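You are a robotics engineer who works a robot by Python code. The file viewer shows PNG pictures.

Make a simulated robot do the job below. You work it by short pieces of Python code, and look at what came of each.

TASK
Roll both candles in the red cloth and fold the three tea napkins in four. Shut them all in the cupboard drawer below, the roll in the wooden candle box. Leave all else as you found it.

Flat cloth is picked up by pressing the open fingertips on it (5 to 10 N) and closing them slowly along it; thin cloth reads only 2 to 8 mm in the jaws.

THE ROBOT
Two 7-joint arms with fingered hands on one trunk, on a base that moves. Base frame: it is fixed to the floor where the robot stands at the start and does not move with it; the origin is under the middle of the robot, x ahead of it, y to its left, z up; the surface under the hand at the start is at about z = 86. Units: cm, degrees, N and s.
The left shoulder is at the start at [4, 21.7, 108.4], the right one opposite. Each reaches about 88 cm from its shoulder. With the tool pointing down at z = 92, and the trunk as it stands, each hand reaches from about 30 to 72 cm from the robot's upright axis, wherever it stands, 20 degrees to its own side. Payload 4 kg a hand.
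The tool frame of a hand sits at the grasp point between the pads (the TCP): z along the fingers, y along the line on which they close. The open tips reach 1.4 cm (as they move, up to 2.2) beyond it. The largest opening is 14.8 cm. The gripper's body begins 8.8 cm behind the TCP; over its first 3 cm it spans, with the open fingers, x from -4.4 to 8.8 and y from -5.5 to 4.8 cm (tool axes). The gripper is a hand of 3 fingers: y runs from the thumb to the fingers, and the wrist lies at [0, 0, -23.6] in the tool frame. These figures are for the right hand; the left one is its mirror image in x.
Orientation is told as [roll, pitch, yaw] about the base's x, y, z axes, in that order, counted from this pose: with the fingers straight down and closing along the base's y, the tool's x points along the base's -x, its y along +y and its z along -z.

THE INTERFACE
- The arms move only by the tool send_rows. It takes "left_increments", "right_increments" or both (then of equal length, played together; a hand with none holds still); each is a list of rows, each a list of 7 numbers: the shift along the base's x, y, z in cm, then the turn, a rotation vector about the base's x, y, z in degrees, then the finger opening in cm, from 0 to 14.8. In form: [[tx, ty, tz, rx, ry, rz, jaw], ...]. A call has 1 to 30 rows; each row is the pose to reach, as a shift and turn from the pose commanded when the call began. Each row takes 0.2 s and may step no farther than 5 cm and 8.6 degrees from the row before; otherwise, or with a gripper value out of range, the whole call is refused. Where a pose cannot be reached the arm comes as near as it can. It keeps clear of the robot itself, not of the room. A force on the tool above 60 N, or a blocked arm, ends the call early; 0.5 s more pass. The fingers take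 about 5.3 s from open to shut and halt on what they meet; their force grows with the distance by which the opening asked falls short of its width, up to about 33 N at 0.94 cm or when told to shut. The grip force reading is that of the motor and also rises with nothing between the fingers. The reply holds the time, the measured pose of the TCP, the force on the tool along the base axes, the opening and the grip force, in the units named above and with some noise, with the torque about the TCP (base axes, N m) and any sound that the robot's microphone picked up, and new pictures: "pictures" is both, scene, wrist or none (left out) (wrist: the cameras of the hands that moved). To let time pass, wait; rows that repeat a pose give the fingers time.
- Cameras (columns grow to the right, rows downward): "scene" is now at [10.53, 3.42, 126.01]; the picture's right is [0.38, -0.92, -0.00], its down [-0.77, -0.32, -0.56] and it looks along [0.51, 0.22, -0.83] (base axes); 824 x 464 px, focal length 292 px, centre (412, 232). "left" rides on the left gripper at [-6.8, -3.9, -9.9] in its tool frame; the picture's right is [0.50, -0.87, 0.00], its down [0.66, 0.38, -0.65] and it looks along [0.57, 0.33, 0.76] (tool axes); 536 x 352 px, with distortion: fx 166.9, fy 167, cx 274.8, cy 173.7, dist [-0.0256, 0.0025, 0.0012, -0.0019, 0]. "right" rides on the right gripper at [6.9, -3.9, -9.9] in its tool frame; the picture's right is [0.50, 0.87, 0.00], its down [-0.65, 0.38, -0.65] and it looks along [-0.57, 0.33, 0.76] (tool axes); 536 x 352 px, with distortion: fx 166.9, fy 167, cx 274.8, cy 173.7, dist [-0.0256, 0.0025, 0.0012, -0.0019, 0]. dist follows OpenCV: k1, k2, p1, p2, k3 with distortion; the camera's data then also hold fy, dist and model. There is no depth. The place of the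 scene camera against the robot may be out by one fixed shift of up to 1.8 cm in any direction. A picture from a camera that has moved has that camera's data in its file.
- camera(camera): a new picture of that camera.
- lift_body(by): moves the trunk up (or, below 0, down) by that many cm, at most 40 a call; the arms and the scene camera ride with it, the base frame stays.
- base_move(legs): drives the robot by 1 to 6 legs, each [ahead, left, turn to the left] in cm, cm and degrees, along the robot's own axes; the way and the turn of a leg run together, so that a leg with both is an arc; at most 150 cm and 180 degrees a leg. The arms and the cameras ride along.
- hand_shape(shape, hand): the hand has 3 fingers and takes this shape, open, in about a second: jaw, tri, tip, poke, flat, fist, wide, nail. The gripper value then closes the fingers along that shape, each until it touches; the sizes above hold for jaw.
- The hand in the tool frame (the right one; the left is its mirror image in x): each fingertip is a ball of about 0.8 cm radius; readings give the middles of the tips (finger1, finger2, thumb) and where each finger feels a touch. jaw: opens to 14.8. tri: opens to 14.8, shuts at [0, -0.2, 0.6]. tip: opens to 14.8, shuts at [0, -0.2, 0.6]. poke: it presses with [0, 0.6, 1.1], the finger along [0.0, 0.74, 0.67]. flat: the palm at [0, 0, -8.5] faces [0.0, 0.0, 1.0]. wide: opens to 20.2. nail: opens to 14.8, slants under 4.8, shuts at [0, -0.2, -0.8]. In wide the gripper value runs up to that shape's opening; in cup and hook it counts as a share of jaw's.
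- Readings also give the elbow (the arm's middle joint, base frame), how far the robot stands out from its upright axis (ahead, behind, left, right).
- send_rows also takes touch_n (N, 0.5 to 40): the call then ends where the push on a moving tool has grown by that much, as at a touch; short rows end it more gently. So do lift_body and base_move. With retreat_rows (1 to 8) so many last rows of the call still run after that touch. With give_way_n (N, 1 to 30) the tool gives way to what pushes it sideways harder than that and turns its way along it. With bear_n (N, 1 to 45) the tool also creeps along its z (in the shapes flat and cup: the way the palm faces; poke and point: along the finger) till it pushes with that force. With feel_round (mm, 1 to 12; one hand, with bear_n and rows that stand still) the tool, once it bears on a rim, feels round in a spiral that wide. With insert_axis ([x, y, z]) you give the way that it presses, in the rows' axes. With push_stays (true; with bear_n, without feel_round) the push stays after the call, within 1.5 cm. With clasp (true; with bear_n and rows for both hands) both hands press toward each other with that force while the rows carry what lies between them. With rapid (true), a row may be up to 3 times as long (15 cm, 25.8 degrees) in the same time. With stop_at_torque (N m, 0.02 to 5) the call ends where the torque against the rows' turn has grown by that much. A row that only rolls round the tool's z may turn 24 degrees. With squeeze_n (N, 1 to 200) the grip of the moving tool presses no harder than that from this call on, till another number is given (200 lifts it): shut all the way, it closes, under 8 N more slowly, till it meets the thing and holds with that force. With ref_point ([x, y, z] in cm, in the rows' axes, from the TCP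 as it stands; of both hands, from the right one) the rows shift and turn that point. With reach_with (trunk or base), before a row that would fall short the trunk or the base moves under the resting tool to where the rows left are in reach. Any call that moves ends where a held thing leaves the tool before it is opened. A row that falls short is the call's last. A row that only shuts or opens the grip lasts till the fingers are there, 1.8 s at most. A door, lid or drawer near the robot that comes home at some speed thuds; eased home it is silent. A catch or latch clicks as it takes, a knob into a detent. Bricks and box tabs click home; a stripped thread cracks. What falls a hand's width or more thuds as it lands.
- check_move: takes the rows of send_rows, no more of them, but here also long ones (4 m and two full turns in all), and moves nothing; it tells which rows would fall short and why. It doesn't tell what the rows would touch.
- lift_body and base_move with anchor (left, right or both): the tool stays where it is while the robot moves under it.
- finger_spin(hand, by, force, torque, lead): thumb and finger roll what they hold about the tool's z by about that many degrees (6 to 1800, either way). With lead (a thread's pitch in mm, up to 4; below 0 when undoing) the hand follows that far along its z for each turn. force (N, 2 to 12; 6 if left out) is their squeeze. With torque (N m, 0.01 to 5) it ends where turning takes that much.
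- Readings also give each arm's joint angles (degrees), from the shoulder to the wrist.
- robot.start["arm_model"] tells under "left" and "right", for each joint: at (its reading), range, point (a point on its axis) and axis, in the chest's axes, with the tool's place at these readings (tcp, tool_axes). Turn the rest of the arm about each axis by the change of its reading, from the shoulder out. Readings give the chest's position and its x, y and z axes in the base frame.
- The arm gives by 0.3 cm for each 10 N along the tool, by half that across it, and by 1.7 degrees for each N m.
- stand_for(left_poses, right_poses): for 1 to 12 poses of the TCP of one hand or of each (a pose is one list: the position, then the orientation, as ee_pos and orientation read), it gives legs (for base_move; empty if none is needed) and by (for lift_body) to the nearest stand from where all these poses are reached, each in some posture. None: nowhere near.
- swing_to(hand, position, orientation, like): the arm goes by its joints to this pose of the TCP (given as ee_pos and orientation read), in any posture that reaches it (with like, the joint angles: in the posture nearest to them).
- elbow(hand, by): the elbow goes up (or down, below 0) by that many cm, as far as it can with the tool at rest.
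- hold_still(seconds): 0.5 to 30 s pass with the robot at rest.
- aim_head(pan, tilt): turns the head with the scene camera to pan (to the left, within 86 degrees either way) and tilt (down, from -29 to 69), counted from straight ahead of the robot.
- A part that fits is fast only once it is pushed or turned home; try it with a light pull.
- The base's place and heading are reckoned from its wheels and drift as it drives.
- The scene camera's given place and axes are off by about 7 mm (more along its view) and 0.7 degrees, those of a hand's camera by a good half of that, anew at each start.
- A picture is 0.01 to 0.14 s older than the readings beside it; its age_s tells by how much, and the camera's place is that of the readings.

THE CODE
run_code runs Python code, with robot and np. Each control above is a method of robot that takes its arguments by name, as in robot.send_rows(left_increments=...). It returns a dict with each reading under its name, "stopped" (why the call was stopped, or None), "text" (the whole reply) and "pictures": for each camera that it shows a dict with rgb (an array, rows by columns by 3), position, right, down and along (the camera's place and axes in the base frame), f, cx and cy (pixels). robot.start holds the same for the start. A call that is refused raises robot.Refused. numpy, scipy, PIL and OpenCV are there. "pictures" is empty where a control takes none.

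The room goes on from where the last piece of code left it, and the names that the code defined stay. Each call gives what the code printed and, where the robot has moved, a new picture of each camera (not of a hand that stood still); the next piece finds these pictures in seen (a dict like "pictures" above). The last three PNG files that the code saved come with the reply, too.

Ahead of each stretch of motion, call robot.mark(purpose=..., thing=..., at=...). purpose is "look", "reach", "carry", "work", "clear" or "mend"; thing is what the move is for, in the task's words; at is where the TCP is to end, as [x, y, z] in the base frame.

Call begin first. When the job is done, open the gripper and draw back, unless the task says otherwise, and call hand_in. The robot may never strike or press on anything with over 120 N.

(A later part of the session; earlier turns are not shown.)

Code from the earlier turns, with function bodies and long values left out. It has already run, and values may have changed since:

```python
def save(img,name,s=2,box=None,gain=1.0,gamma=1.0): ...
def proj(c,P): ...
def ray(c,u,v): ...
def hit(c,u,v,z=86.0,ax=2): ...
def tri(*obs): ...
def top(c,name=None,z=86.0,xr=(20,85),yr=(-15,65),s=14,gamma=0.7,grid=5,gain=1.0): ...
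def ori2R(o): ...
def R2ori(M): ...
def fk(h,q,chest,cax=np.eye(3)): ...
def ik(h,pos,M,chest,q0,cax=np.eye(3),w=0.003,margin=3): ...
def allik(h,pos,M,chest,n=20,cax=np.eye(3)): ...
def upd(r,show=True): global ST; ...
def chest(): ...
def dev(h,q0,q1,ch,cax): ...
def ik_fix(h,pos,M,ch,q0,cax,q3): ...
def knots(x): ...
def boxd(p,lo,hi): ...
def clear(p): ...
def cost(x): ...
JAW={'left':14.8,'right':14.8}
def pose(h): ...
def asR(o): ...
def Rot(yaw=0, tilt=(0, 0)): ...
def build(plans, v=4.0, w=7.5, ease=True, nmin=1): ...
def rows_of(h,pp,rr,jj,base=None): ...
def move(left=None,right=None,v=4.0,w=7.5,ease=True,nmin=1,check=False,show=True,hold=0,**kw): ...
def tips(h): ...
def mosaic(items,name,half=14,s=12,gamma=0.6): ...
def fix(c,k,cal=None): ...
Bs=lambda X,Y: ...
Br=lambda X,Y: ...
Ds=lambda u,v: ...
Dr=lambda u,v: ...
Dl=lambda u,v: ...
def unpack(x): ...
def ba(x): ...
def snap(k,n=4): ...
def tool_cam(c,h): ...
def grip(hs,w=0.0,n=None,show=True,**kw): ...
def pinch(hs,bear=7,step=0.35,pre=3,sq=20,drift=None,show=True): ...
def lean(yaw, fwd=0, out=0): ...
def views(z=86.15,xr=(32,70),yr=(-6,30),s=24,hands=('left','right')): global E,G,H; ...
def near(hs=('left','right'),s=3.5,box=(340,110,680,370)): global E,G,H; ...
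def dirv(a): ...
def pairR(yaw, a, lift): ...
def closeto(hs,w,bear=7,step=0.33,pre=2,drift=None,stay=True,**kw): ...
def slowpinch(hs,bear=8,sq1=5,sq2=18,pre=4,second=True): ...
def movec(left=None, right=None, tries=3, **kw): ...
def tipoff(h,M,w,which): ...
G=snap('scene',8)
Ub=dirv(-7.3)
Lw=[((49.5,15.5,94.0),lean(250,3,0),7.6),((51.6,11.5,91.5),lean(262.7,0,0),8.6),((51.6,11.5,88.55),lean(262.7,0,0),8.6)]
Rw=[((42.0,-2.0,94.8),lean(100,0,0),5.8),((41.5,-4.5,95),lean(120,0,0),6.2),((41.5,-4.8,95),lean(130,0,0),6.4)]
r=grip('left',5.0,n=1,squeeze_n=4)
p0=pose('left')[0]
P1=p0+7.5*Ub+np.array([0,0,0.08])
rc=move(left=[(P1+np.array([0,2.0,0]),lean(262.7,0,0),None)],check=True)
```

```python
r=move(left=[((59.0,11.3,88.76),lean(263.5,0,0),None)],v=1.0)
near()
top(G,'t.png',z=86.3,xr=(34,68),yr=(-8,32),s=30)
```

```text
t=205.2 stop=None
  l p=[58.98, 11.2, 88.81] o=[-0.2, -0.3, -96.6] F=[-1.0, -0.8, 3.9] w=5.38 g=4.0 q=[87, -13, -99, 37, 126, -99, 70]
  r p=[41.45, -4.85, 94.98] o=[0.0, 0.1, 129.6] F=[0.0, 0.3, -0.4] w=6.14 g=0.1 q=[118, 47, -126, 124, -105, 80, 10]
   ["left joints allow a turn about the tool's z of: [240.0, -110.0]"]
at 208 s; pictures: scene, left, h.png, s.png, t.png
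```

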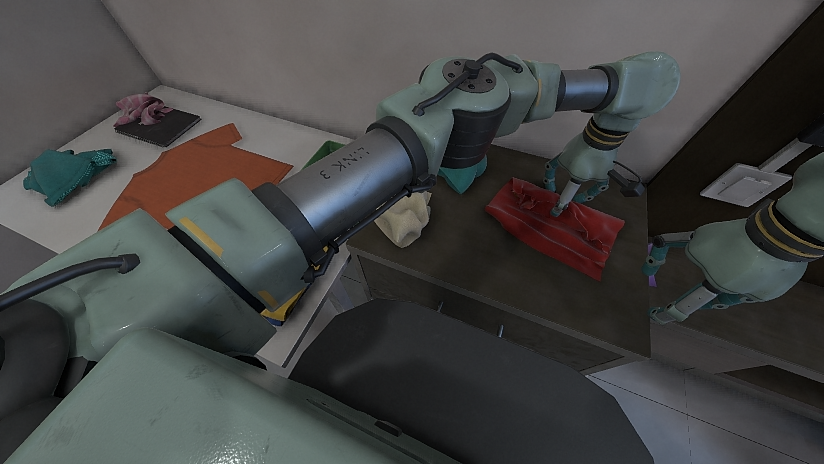

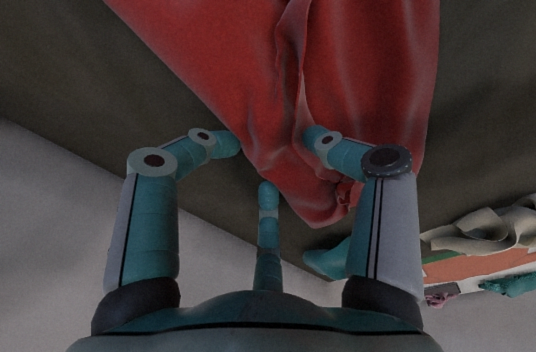

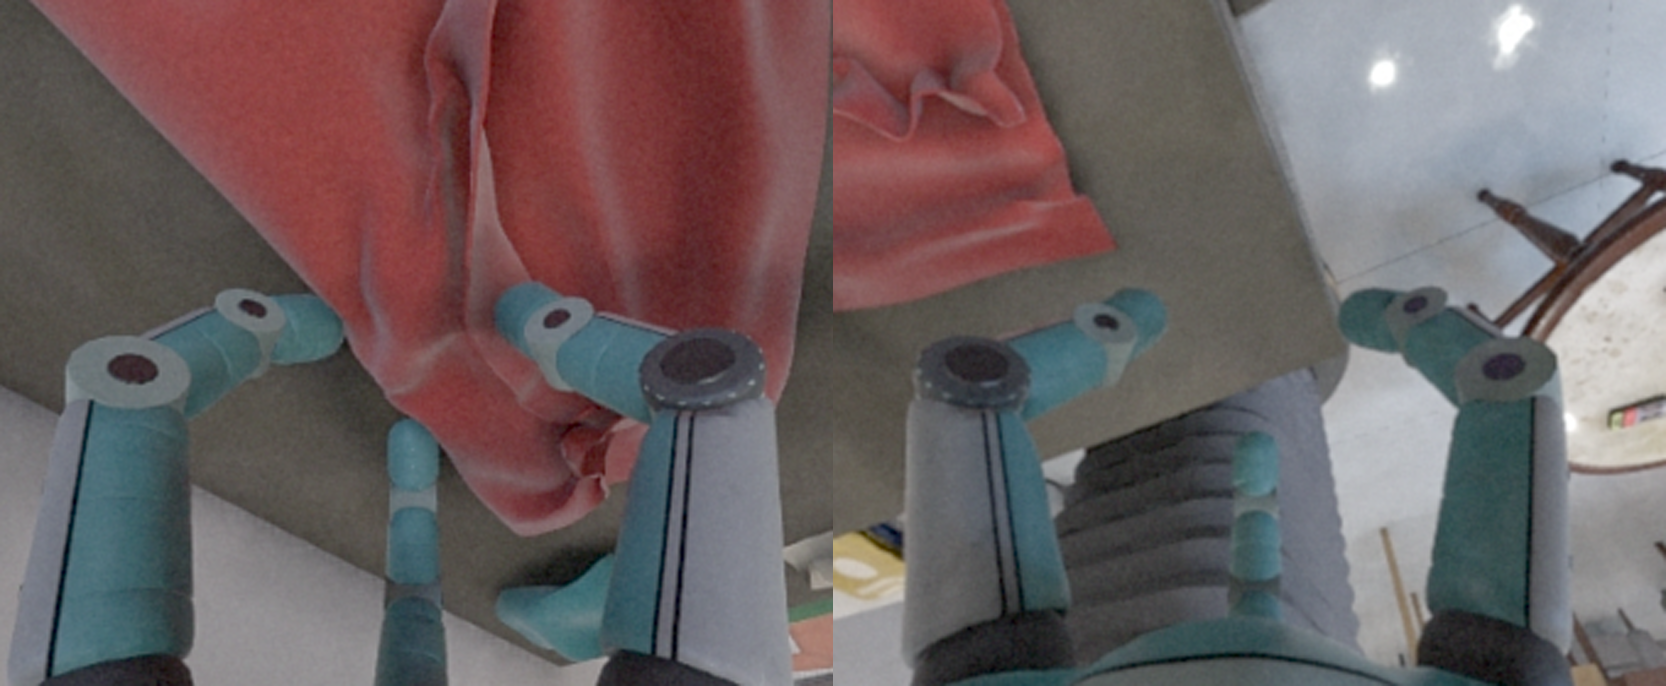

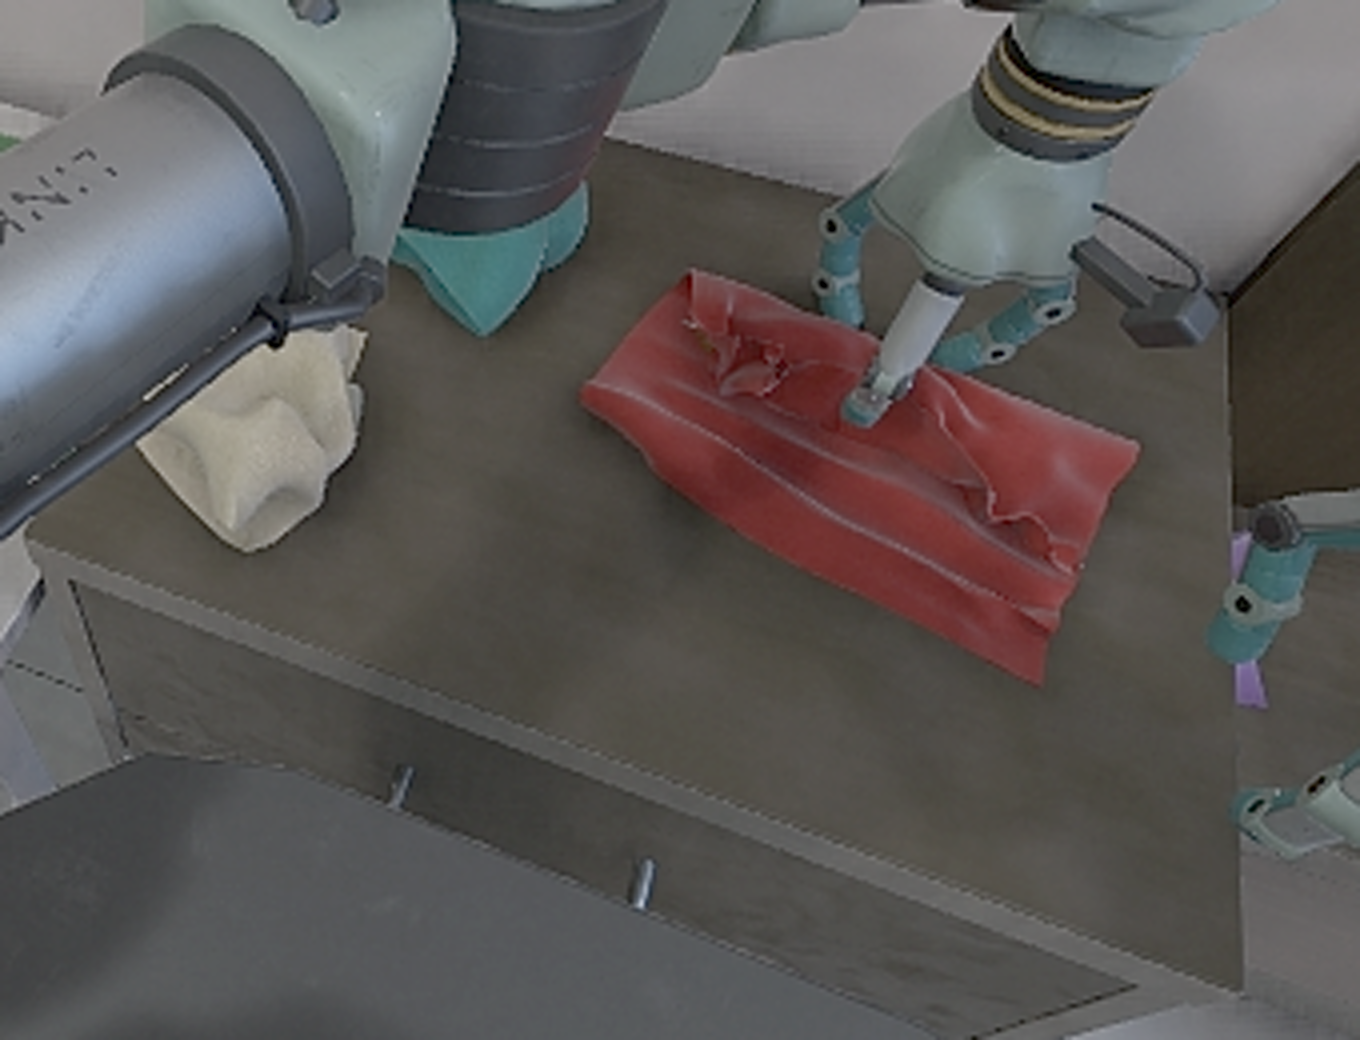

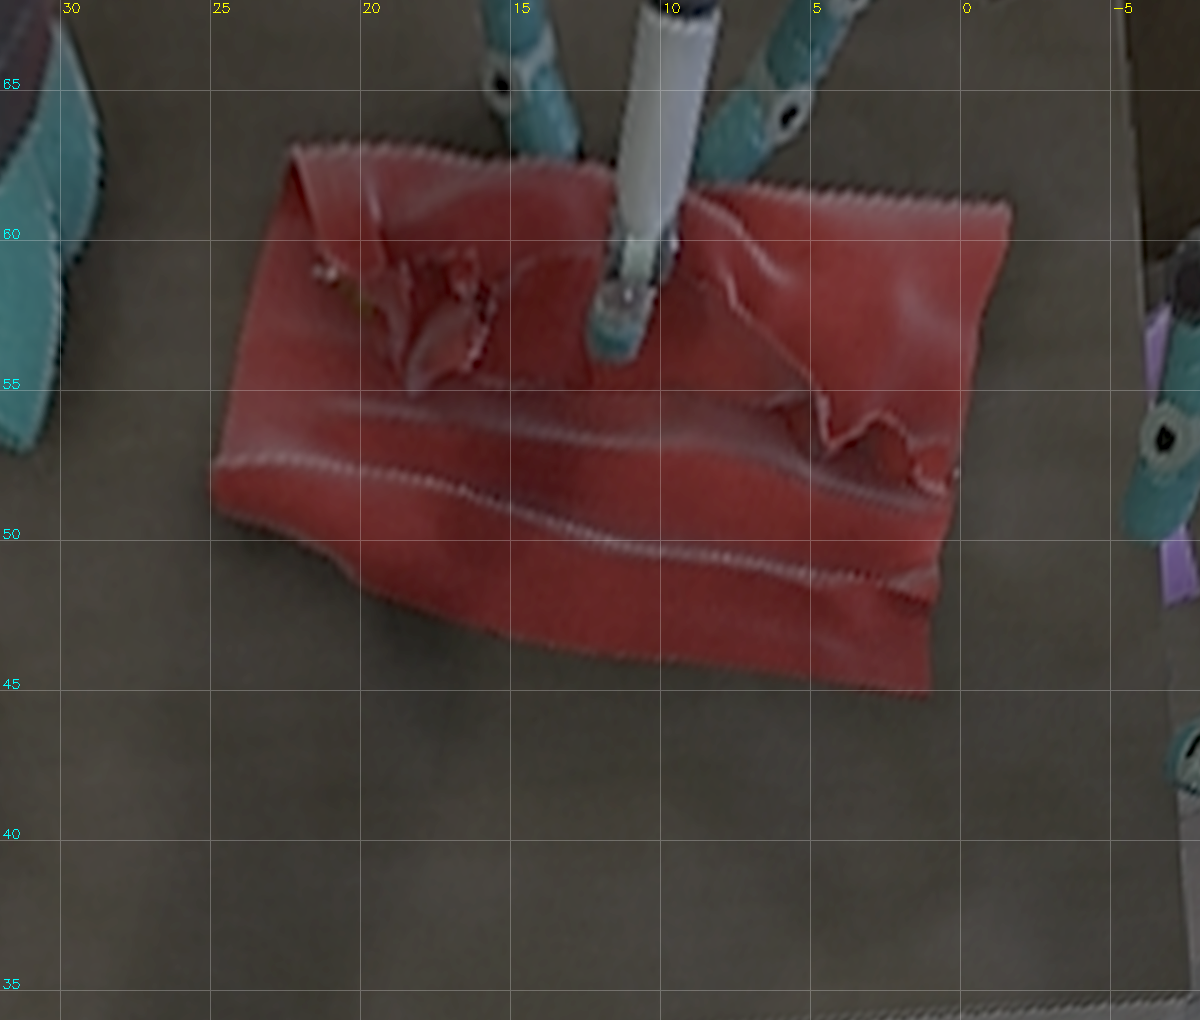

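```python
print(pose('left')[0], pose('right')[0], JAW)
E=snap('left',6); H=snap('right',6); G=snap('scene',8)
save(G,'s.png',9,box=(475,165,635,290),gamma=0.5)
save(H,'r.png',5,box=(0,0,280,180),gamma=0.5)
save(E,'e.png',3,gamma=0.5)
```

```text
[58.98 11.2  88.81] [41.45 -4.85 94.98] {'left': 5.0, 'right': 6.4}
at 222 s; pictures: s.png, r.png, e.png
```

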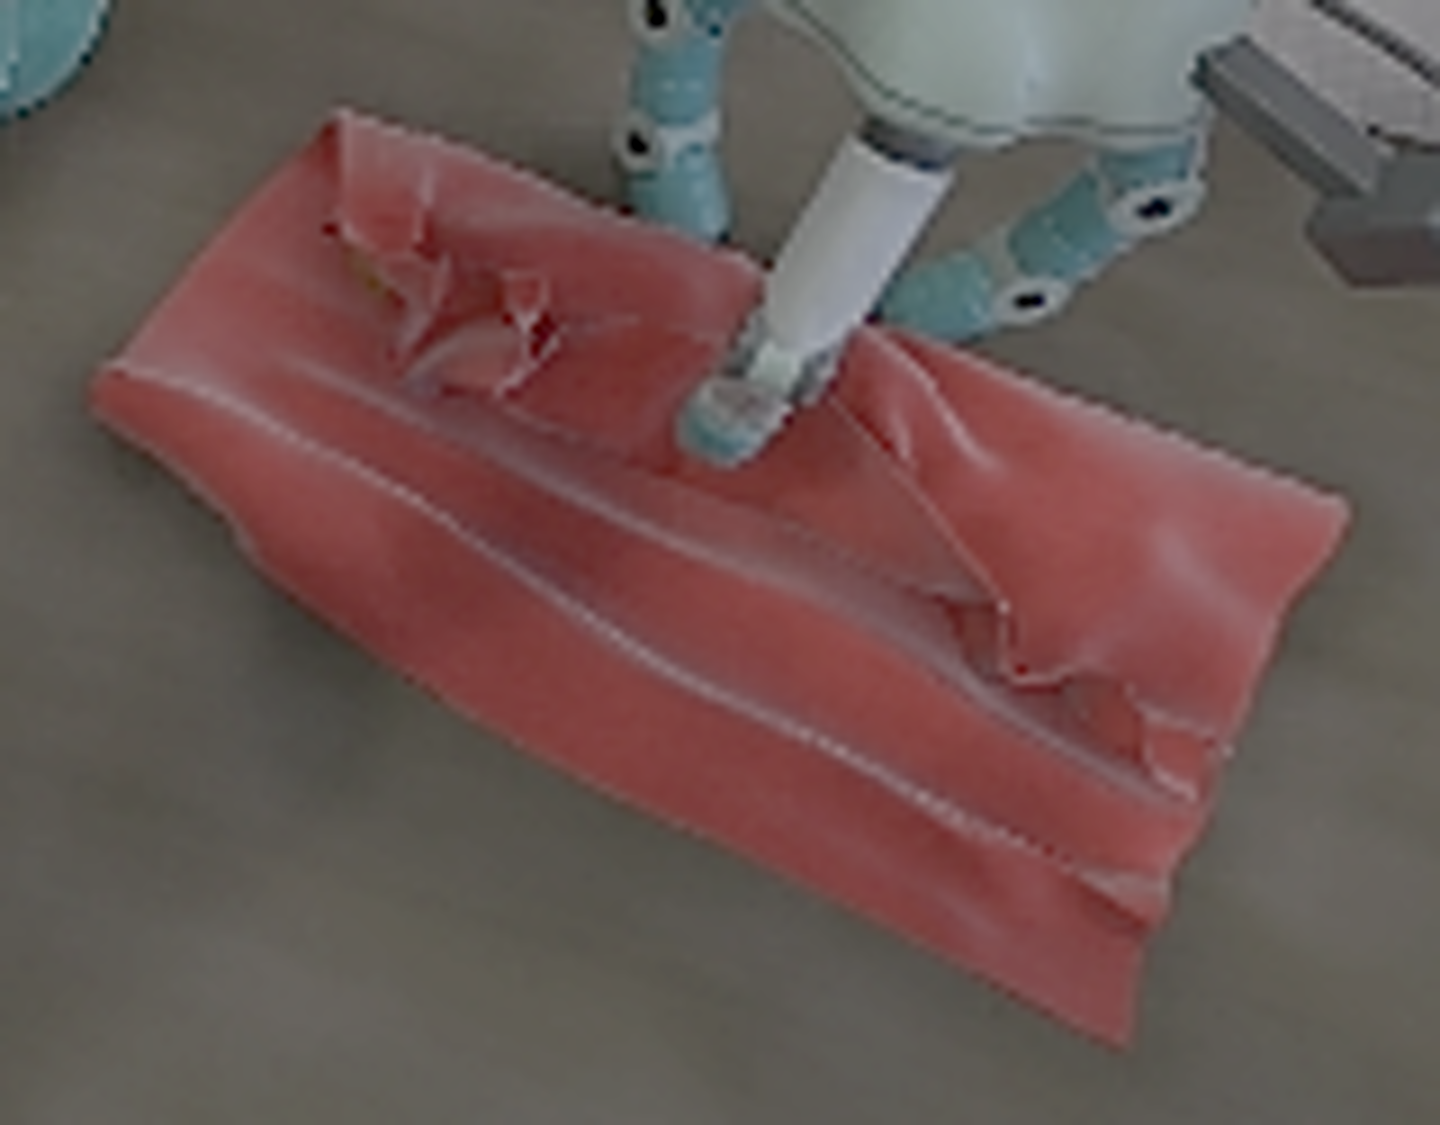

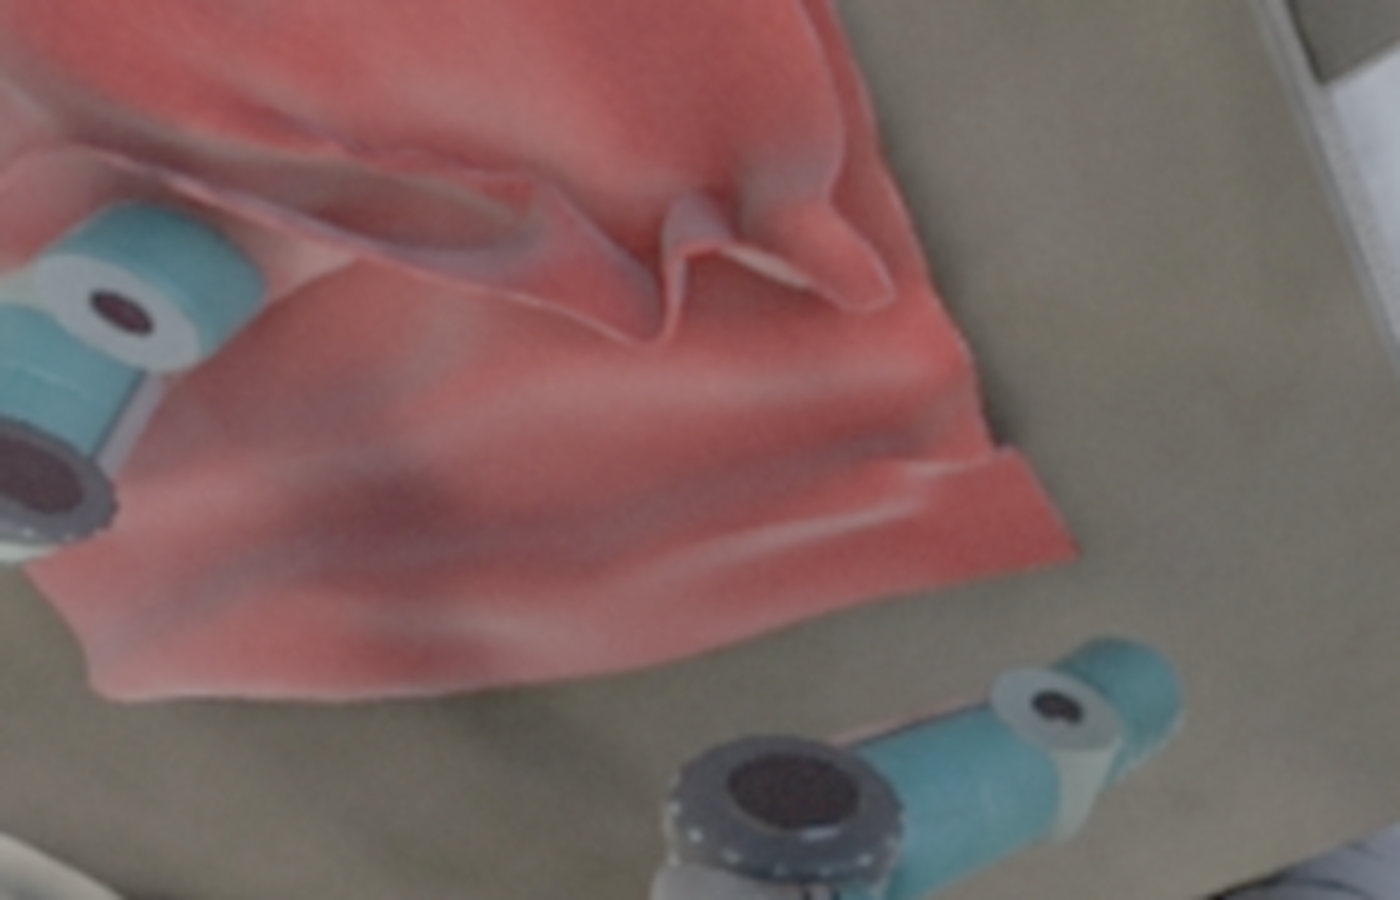

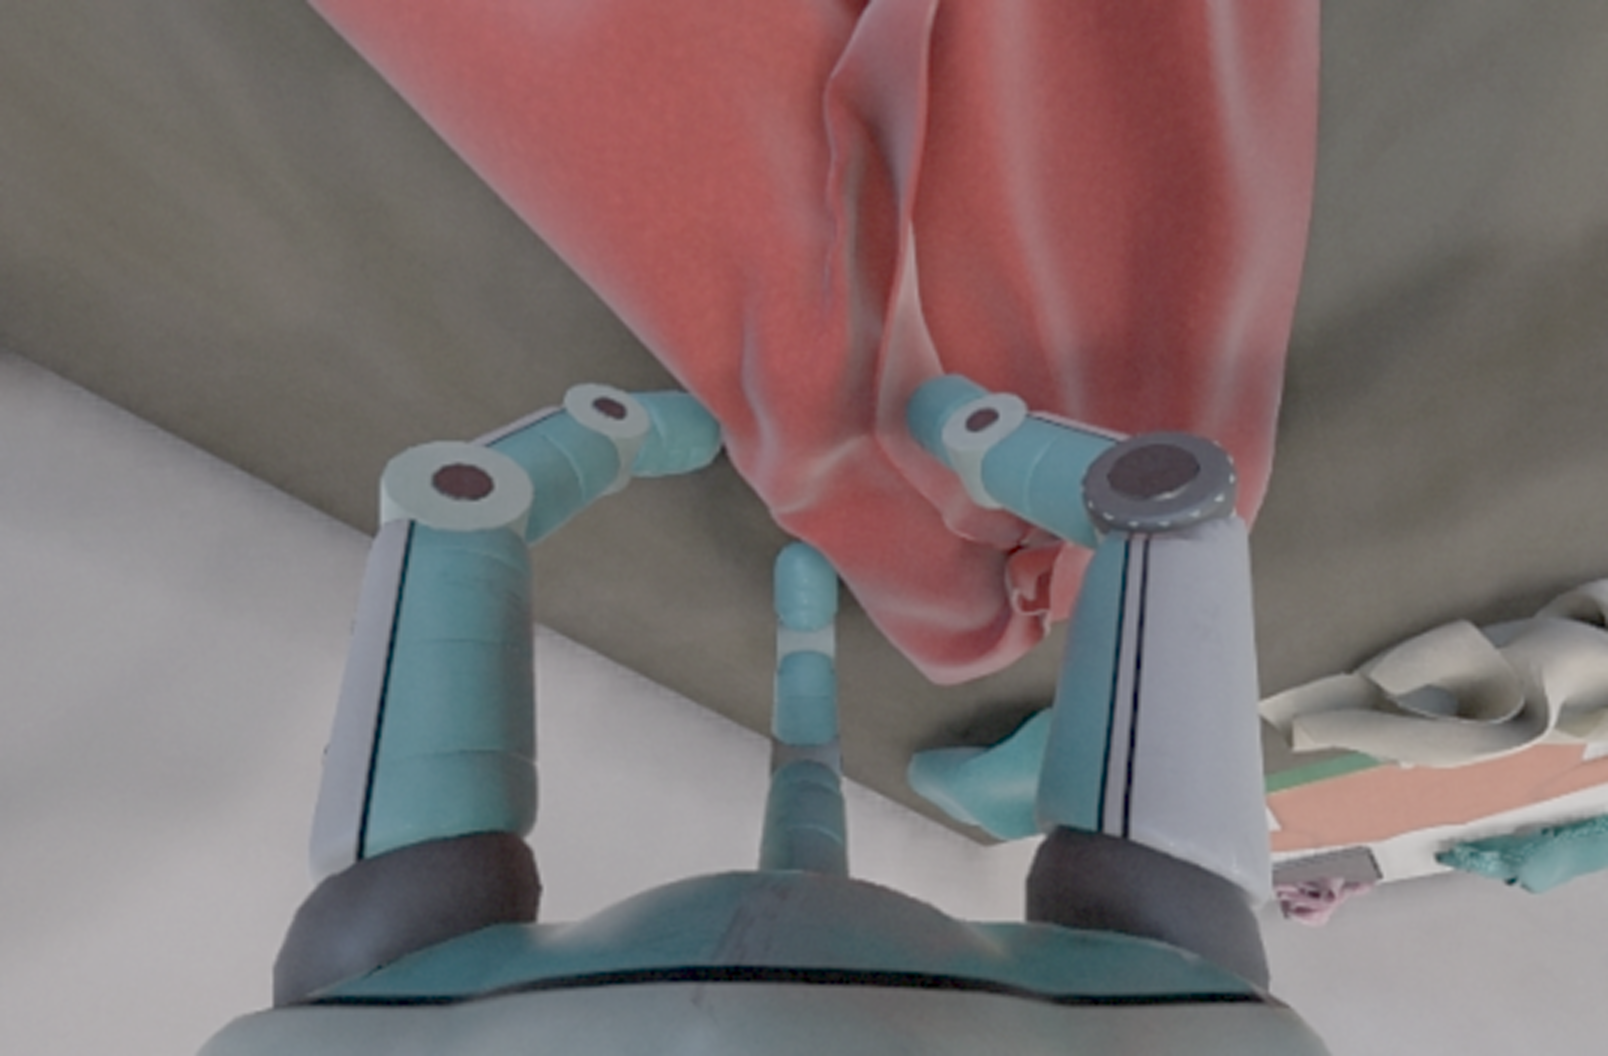

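```python
for u,v in ((1080,548),(950,585),(850,610),(750,635),(1018,450)): print(hit(H,u/5,v/5,86.25).round(2))
M=pairR(31,181,2.5); w=6.4
A_=np.array([46.8,1.85]); B_=np.array([46.8,8.7])
o1=tipoff('right',M,w,'th'); o2=tipoff('right',M,w,'f2')
P=(A_+B_)/2-(o1+o2)[:2]/2; print(P,P+o1[:2],P+o2[:2],o1[2],o2[2])
wp=[((42.8,0.0,93.5),lean(80,0,0),w),((P[0]-0.3,P[1]-0.3,90.3),M,w),((P[0],P[1],87.9),M,w)]
rc=move(right=wp,check=True)
```

```text
[45.23  0.59 86.25]
[45.59  3.92 86.25]
[45.96  6.56 86.25]
[46.35  9.31 86.25]
[47.49  0.66 86.25]
[44.82841903  5.24061133] [46.86050042  1.81145215] [46.73949958  8.73854785] -0.6866677076797867 -0.6866638691173986
16 rows: every row is in reach
right fingertips at the last pose, as now bent (base frame): [[40.9, 5.2, 87.5], [46.7, 8.8, 87.2], [46.9, 1.9, 87.2]]
at 222 s; pictures: scene
```

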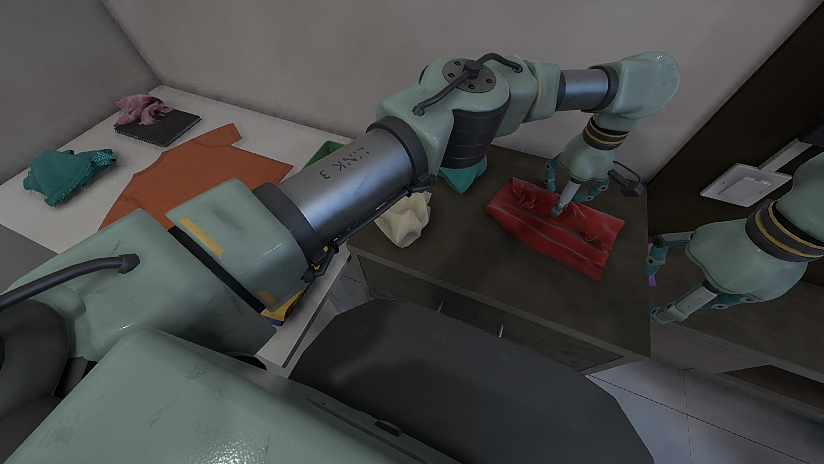

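```python
M=pairR(26,176,2.5); w=6.4
A_=np.array([46.7,1.5]); B_=np.array([47.2,8.4])
o1=tipoff('right',M,w,'th'); o2=tipoff('right',M,w,'f2')
P=(A_+B_)/2-(o1+o2)[:2]/2
robot.mark(purpose="reach",thing="near right corner of the red cloth",at=[P[0],P[1],87.6])
wp=[((42.8,0.0,93.5),lean(80,0,0),w),((P[0]-0.3,P[1]-0.3,90.3),M,w),((P[0],P[1],87.85),M,w)]
r=move(right=wp,w=8.3)
if not r['stopped']:
    robot.mark(purpose="work",thing="red cloth: pinch the near right corner",at=[P[0],P[1],87.6])
    r=slowpinch('right')
near()
```

```text
t=225.5 stop=None
  l p=[59.03, 11.19, 88.79] o=[-0.1, -0.3, -96.6] F=[-0.3, -0.6, 4.0] w=5.33 g=4.2 q=[87, -13, -99, 37, 126, -99, 71]
  r p=[45.0, 5.09, 87.85] o=[1.2, 2.5, 26.3] F=[0.5, -0.3, 0.1] w=6.14 g=0.0 q=[99, 32, -114, 110, -110, 83, 118]
   ["right joints allow a turn about the tool's z of: [90.0, -290.0]"]
t=230.2 stop=None
  l p=[58.99, 11.19, 88.8] o=[-0.1, -0.3, -96.6] F=[-0.5, -1.1, 3.7] w=5.33 g=4.3 q=[87, -13, -99, 37, 126, -99, 71]
  r p=[45.11, 5.21, 87.53] o=[1.2, 2.1, 26.4] F=[2.1, 0.2, 7.6] w=0.43 g=5.0 q=[98, 32, -113, 110, -111, 82, 118]
   right [[0.59, 0.4, 0.6], [-1.04, 0.48, 0.45], [0.0, -0.86, 0.53]] [[0.58, 0.29, 1.57], None, None]
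t=231.5 stop=None
  l p=[59.0, 11.19, 88.79] o=[-0.1, -0.3, -96.6] F=[-0.7, -0.6, 3.9] w=5.33 g=3.7 q=[87, -13, -99, 37, 126, -99, 71]
  r p=[45.09, 5.19, 87.51] o=[1.2, 2.1, 26.4] F=[1.0, 0.0, 4.4] w=0.36 g=17.8 q=[98, 32, -113, 110, -111, 82, 119]
   right [[0.59, 0.4, 0.6], [-0.86, 0.56, 0.56], [0.0, -0.77, 0.46]] [[0.63, 0.01, 1.45], None, None]
at 234 s; pictures: scene, right, h.png, s.png
```

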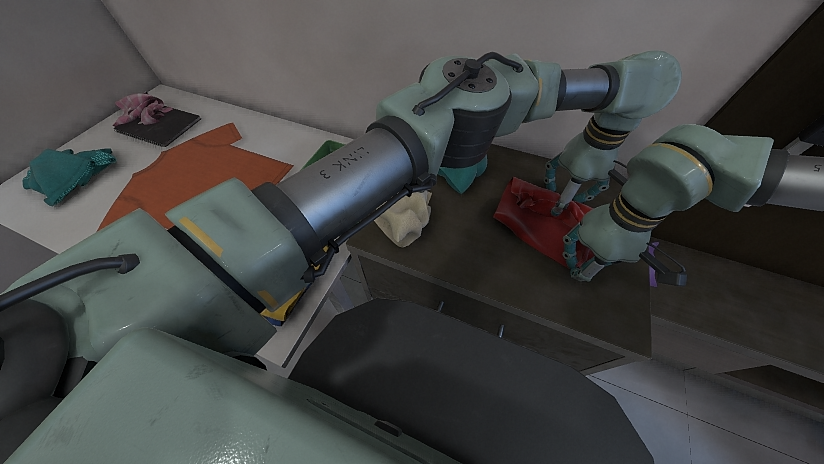

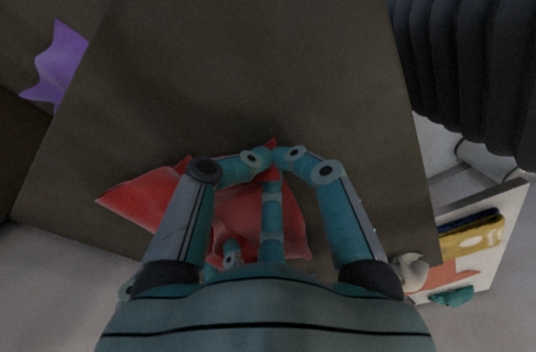

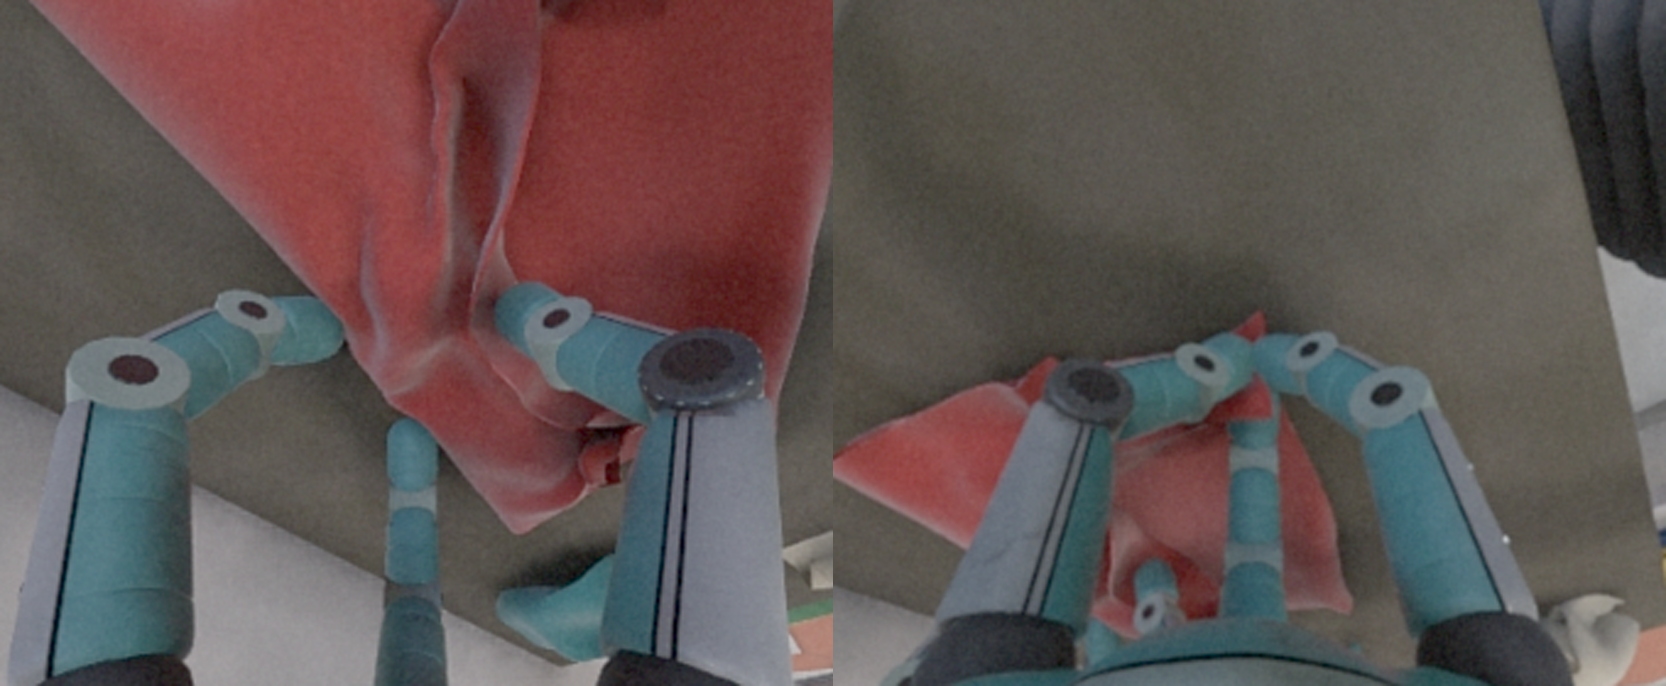

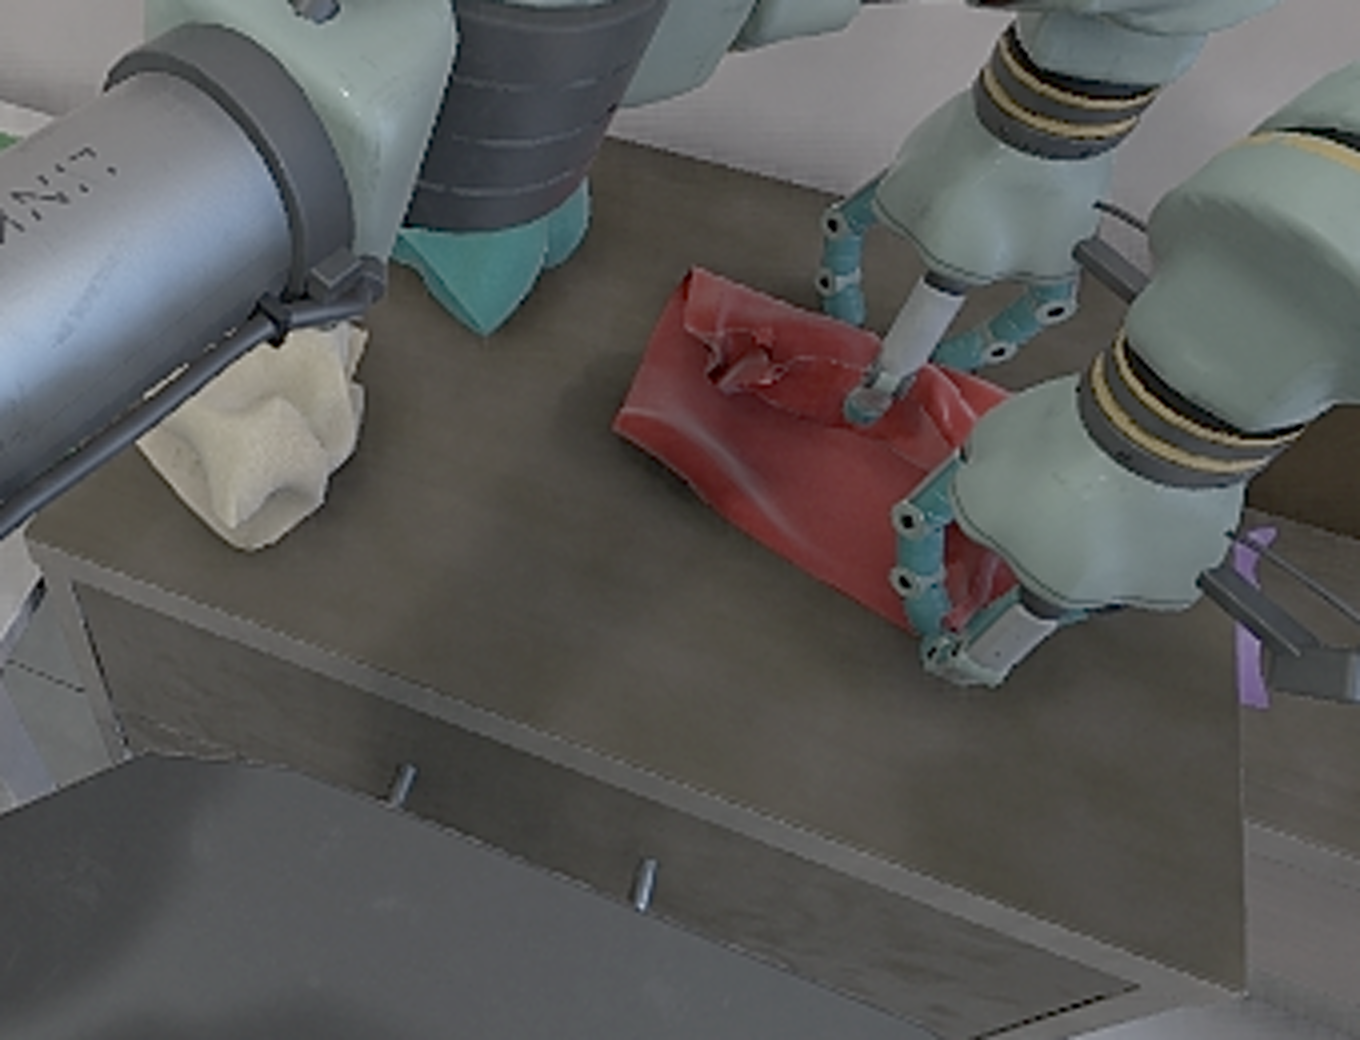

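```python
def chk2(L,Rr):
    out={}
    for h,(p,M,w) in (('left',L),('right',Rr)):
        pass
    return move(left=L,right=Rr,check=True)
for yawL in (243,123):
  for yR,out in ((7.8,-20),(10.0,-25),(10.5,-32)):
    print(yawL,yR,out)
    L=[((58,13,94),lean(260,0,0),7),((49,22,93),lean(yawL,0,0),6.4),((48.2,21.7,87.6),pairR(yawL,153,2.5),6.4)]
    Rr=[((45.1,5.3,88),lean(26,0,0),0),((45.2,6,88),lean(26,0,out/2),0),((45.5,yR,88),lean(26,0,out),0)]
    rc=robot.check_move
    import io,contextlib
    buf=io.StringIO()
    with contextlib.redirect_stdout(buf): move(left=L,right=Rr,check=True)
    print('   ',buf.getvalue().split('\n')[0][:300])
```

```text
243 7.8 -20
    10 rows: every row is in reach
243 10.0 -25
    11 rows: every row is in reach
243 10.5 -32
    11 rows: every row is in reach
123 7.8 -20
    25 rows: every row is in reach
123 10.0 -25
    25 rows: every row is in reach
123 10.5 -32
    26 rows: every row is in reach
at 240 s; pictures: scene
```

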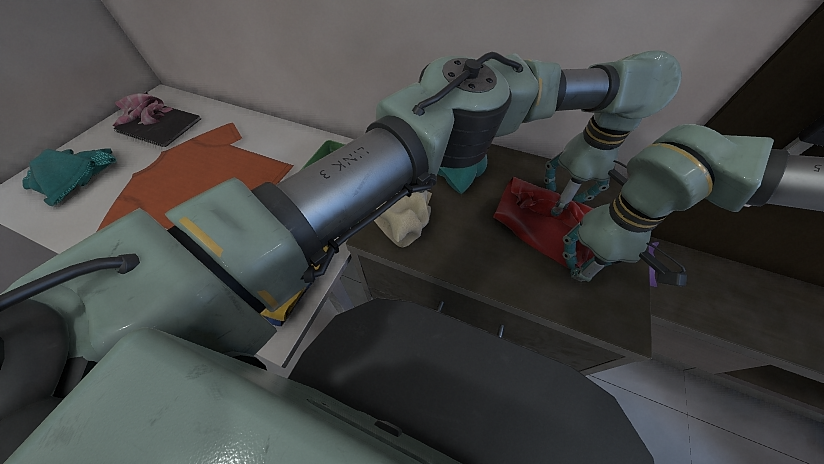

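```python
robot.mark(purpose="reach",thing="near left corner of the red cloth",at=[48.5,21.5,91.3])
r=move(left=[((59.0,11.2,88.9),None,7.4)],nmin=3,squeeze_n=18,show=False)
L=[((58.6,11.6,92.0),lean(262,0,0),7.4),((54,18,93.5),lean(252,0,0),6.8),((48.5,21.5,91.3),lean(243,0,0),6.4)]
Rr=[((45.1,5.3,87.9),lean(26,0,-2),0),((45.2,6.2,88.1),lean(26,0,-9),0),((45.3,7.3,88.2),lean(26,0,-16),0)]
r=movec(left=L,right=Rr,v=3)
near()
E=snap('left',4); save(E,'e.png',5,box=(40,0,380,230),gamma=0.5)
```

```text
t=247.6 stop=None
  l p=[48.47, 21.48, 91.29] o=[0.1, 0.2, -116.5] F=[0.1, -0.4, 0.4] w=6.34 g=0.0 q=[92, 14, -98, 93, 122, -98, 78]
  r p=[45.18, 7.2, 88.01] o=[13.7, -7.9, 24.9] F=[0.1, -0.1, -0.3] w=0.36 g=18.2 q=[92, 41, -106, 115, -111, 70, 121]
   ["left joints allow a turn about the tool's z of: [280.0, -130.0]", "right joints allow a turn about the tool's z of: [90.0, -300.0]"]
at 248 s; pictures: scene, right, left, h.png, s.png, e.png
```

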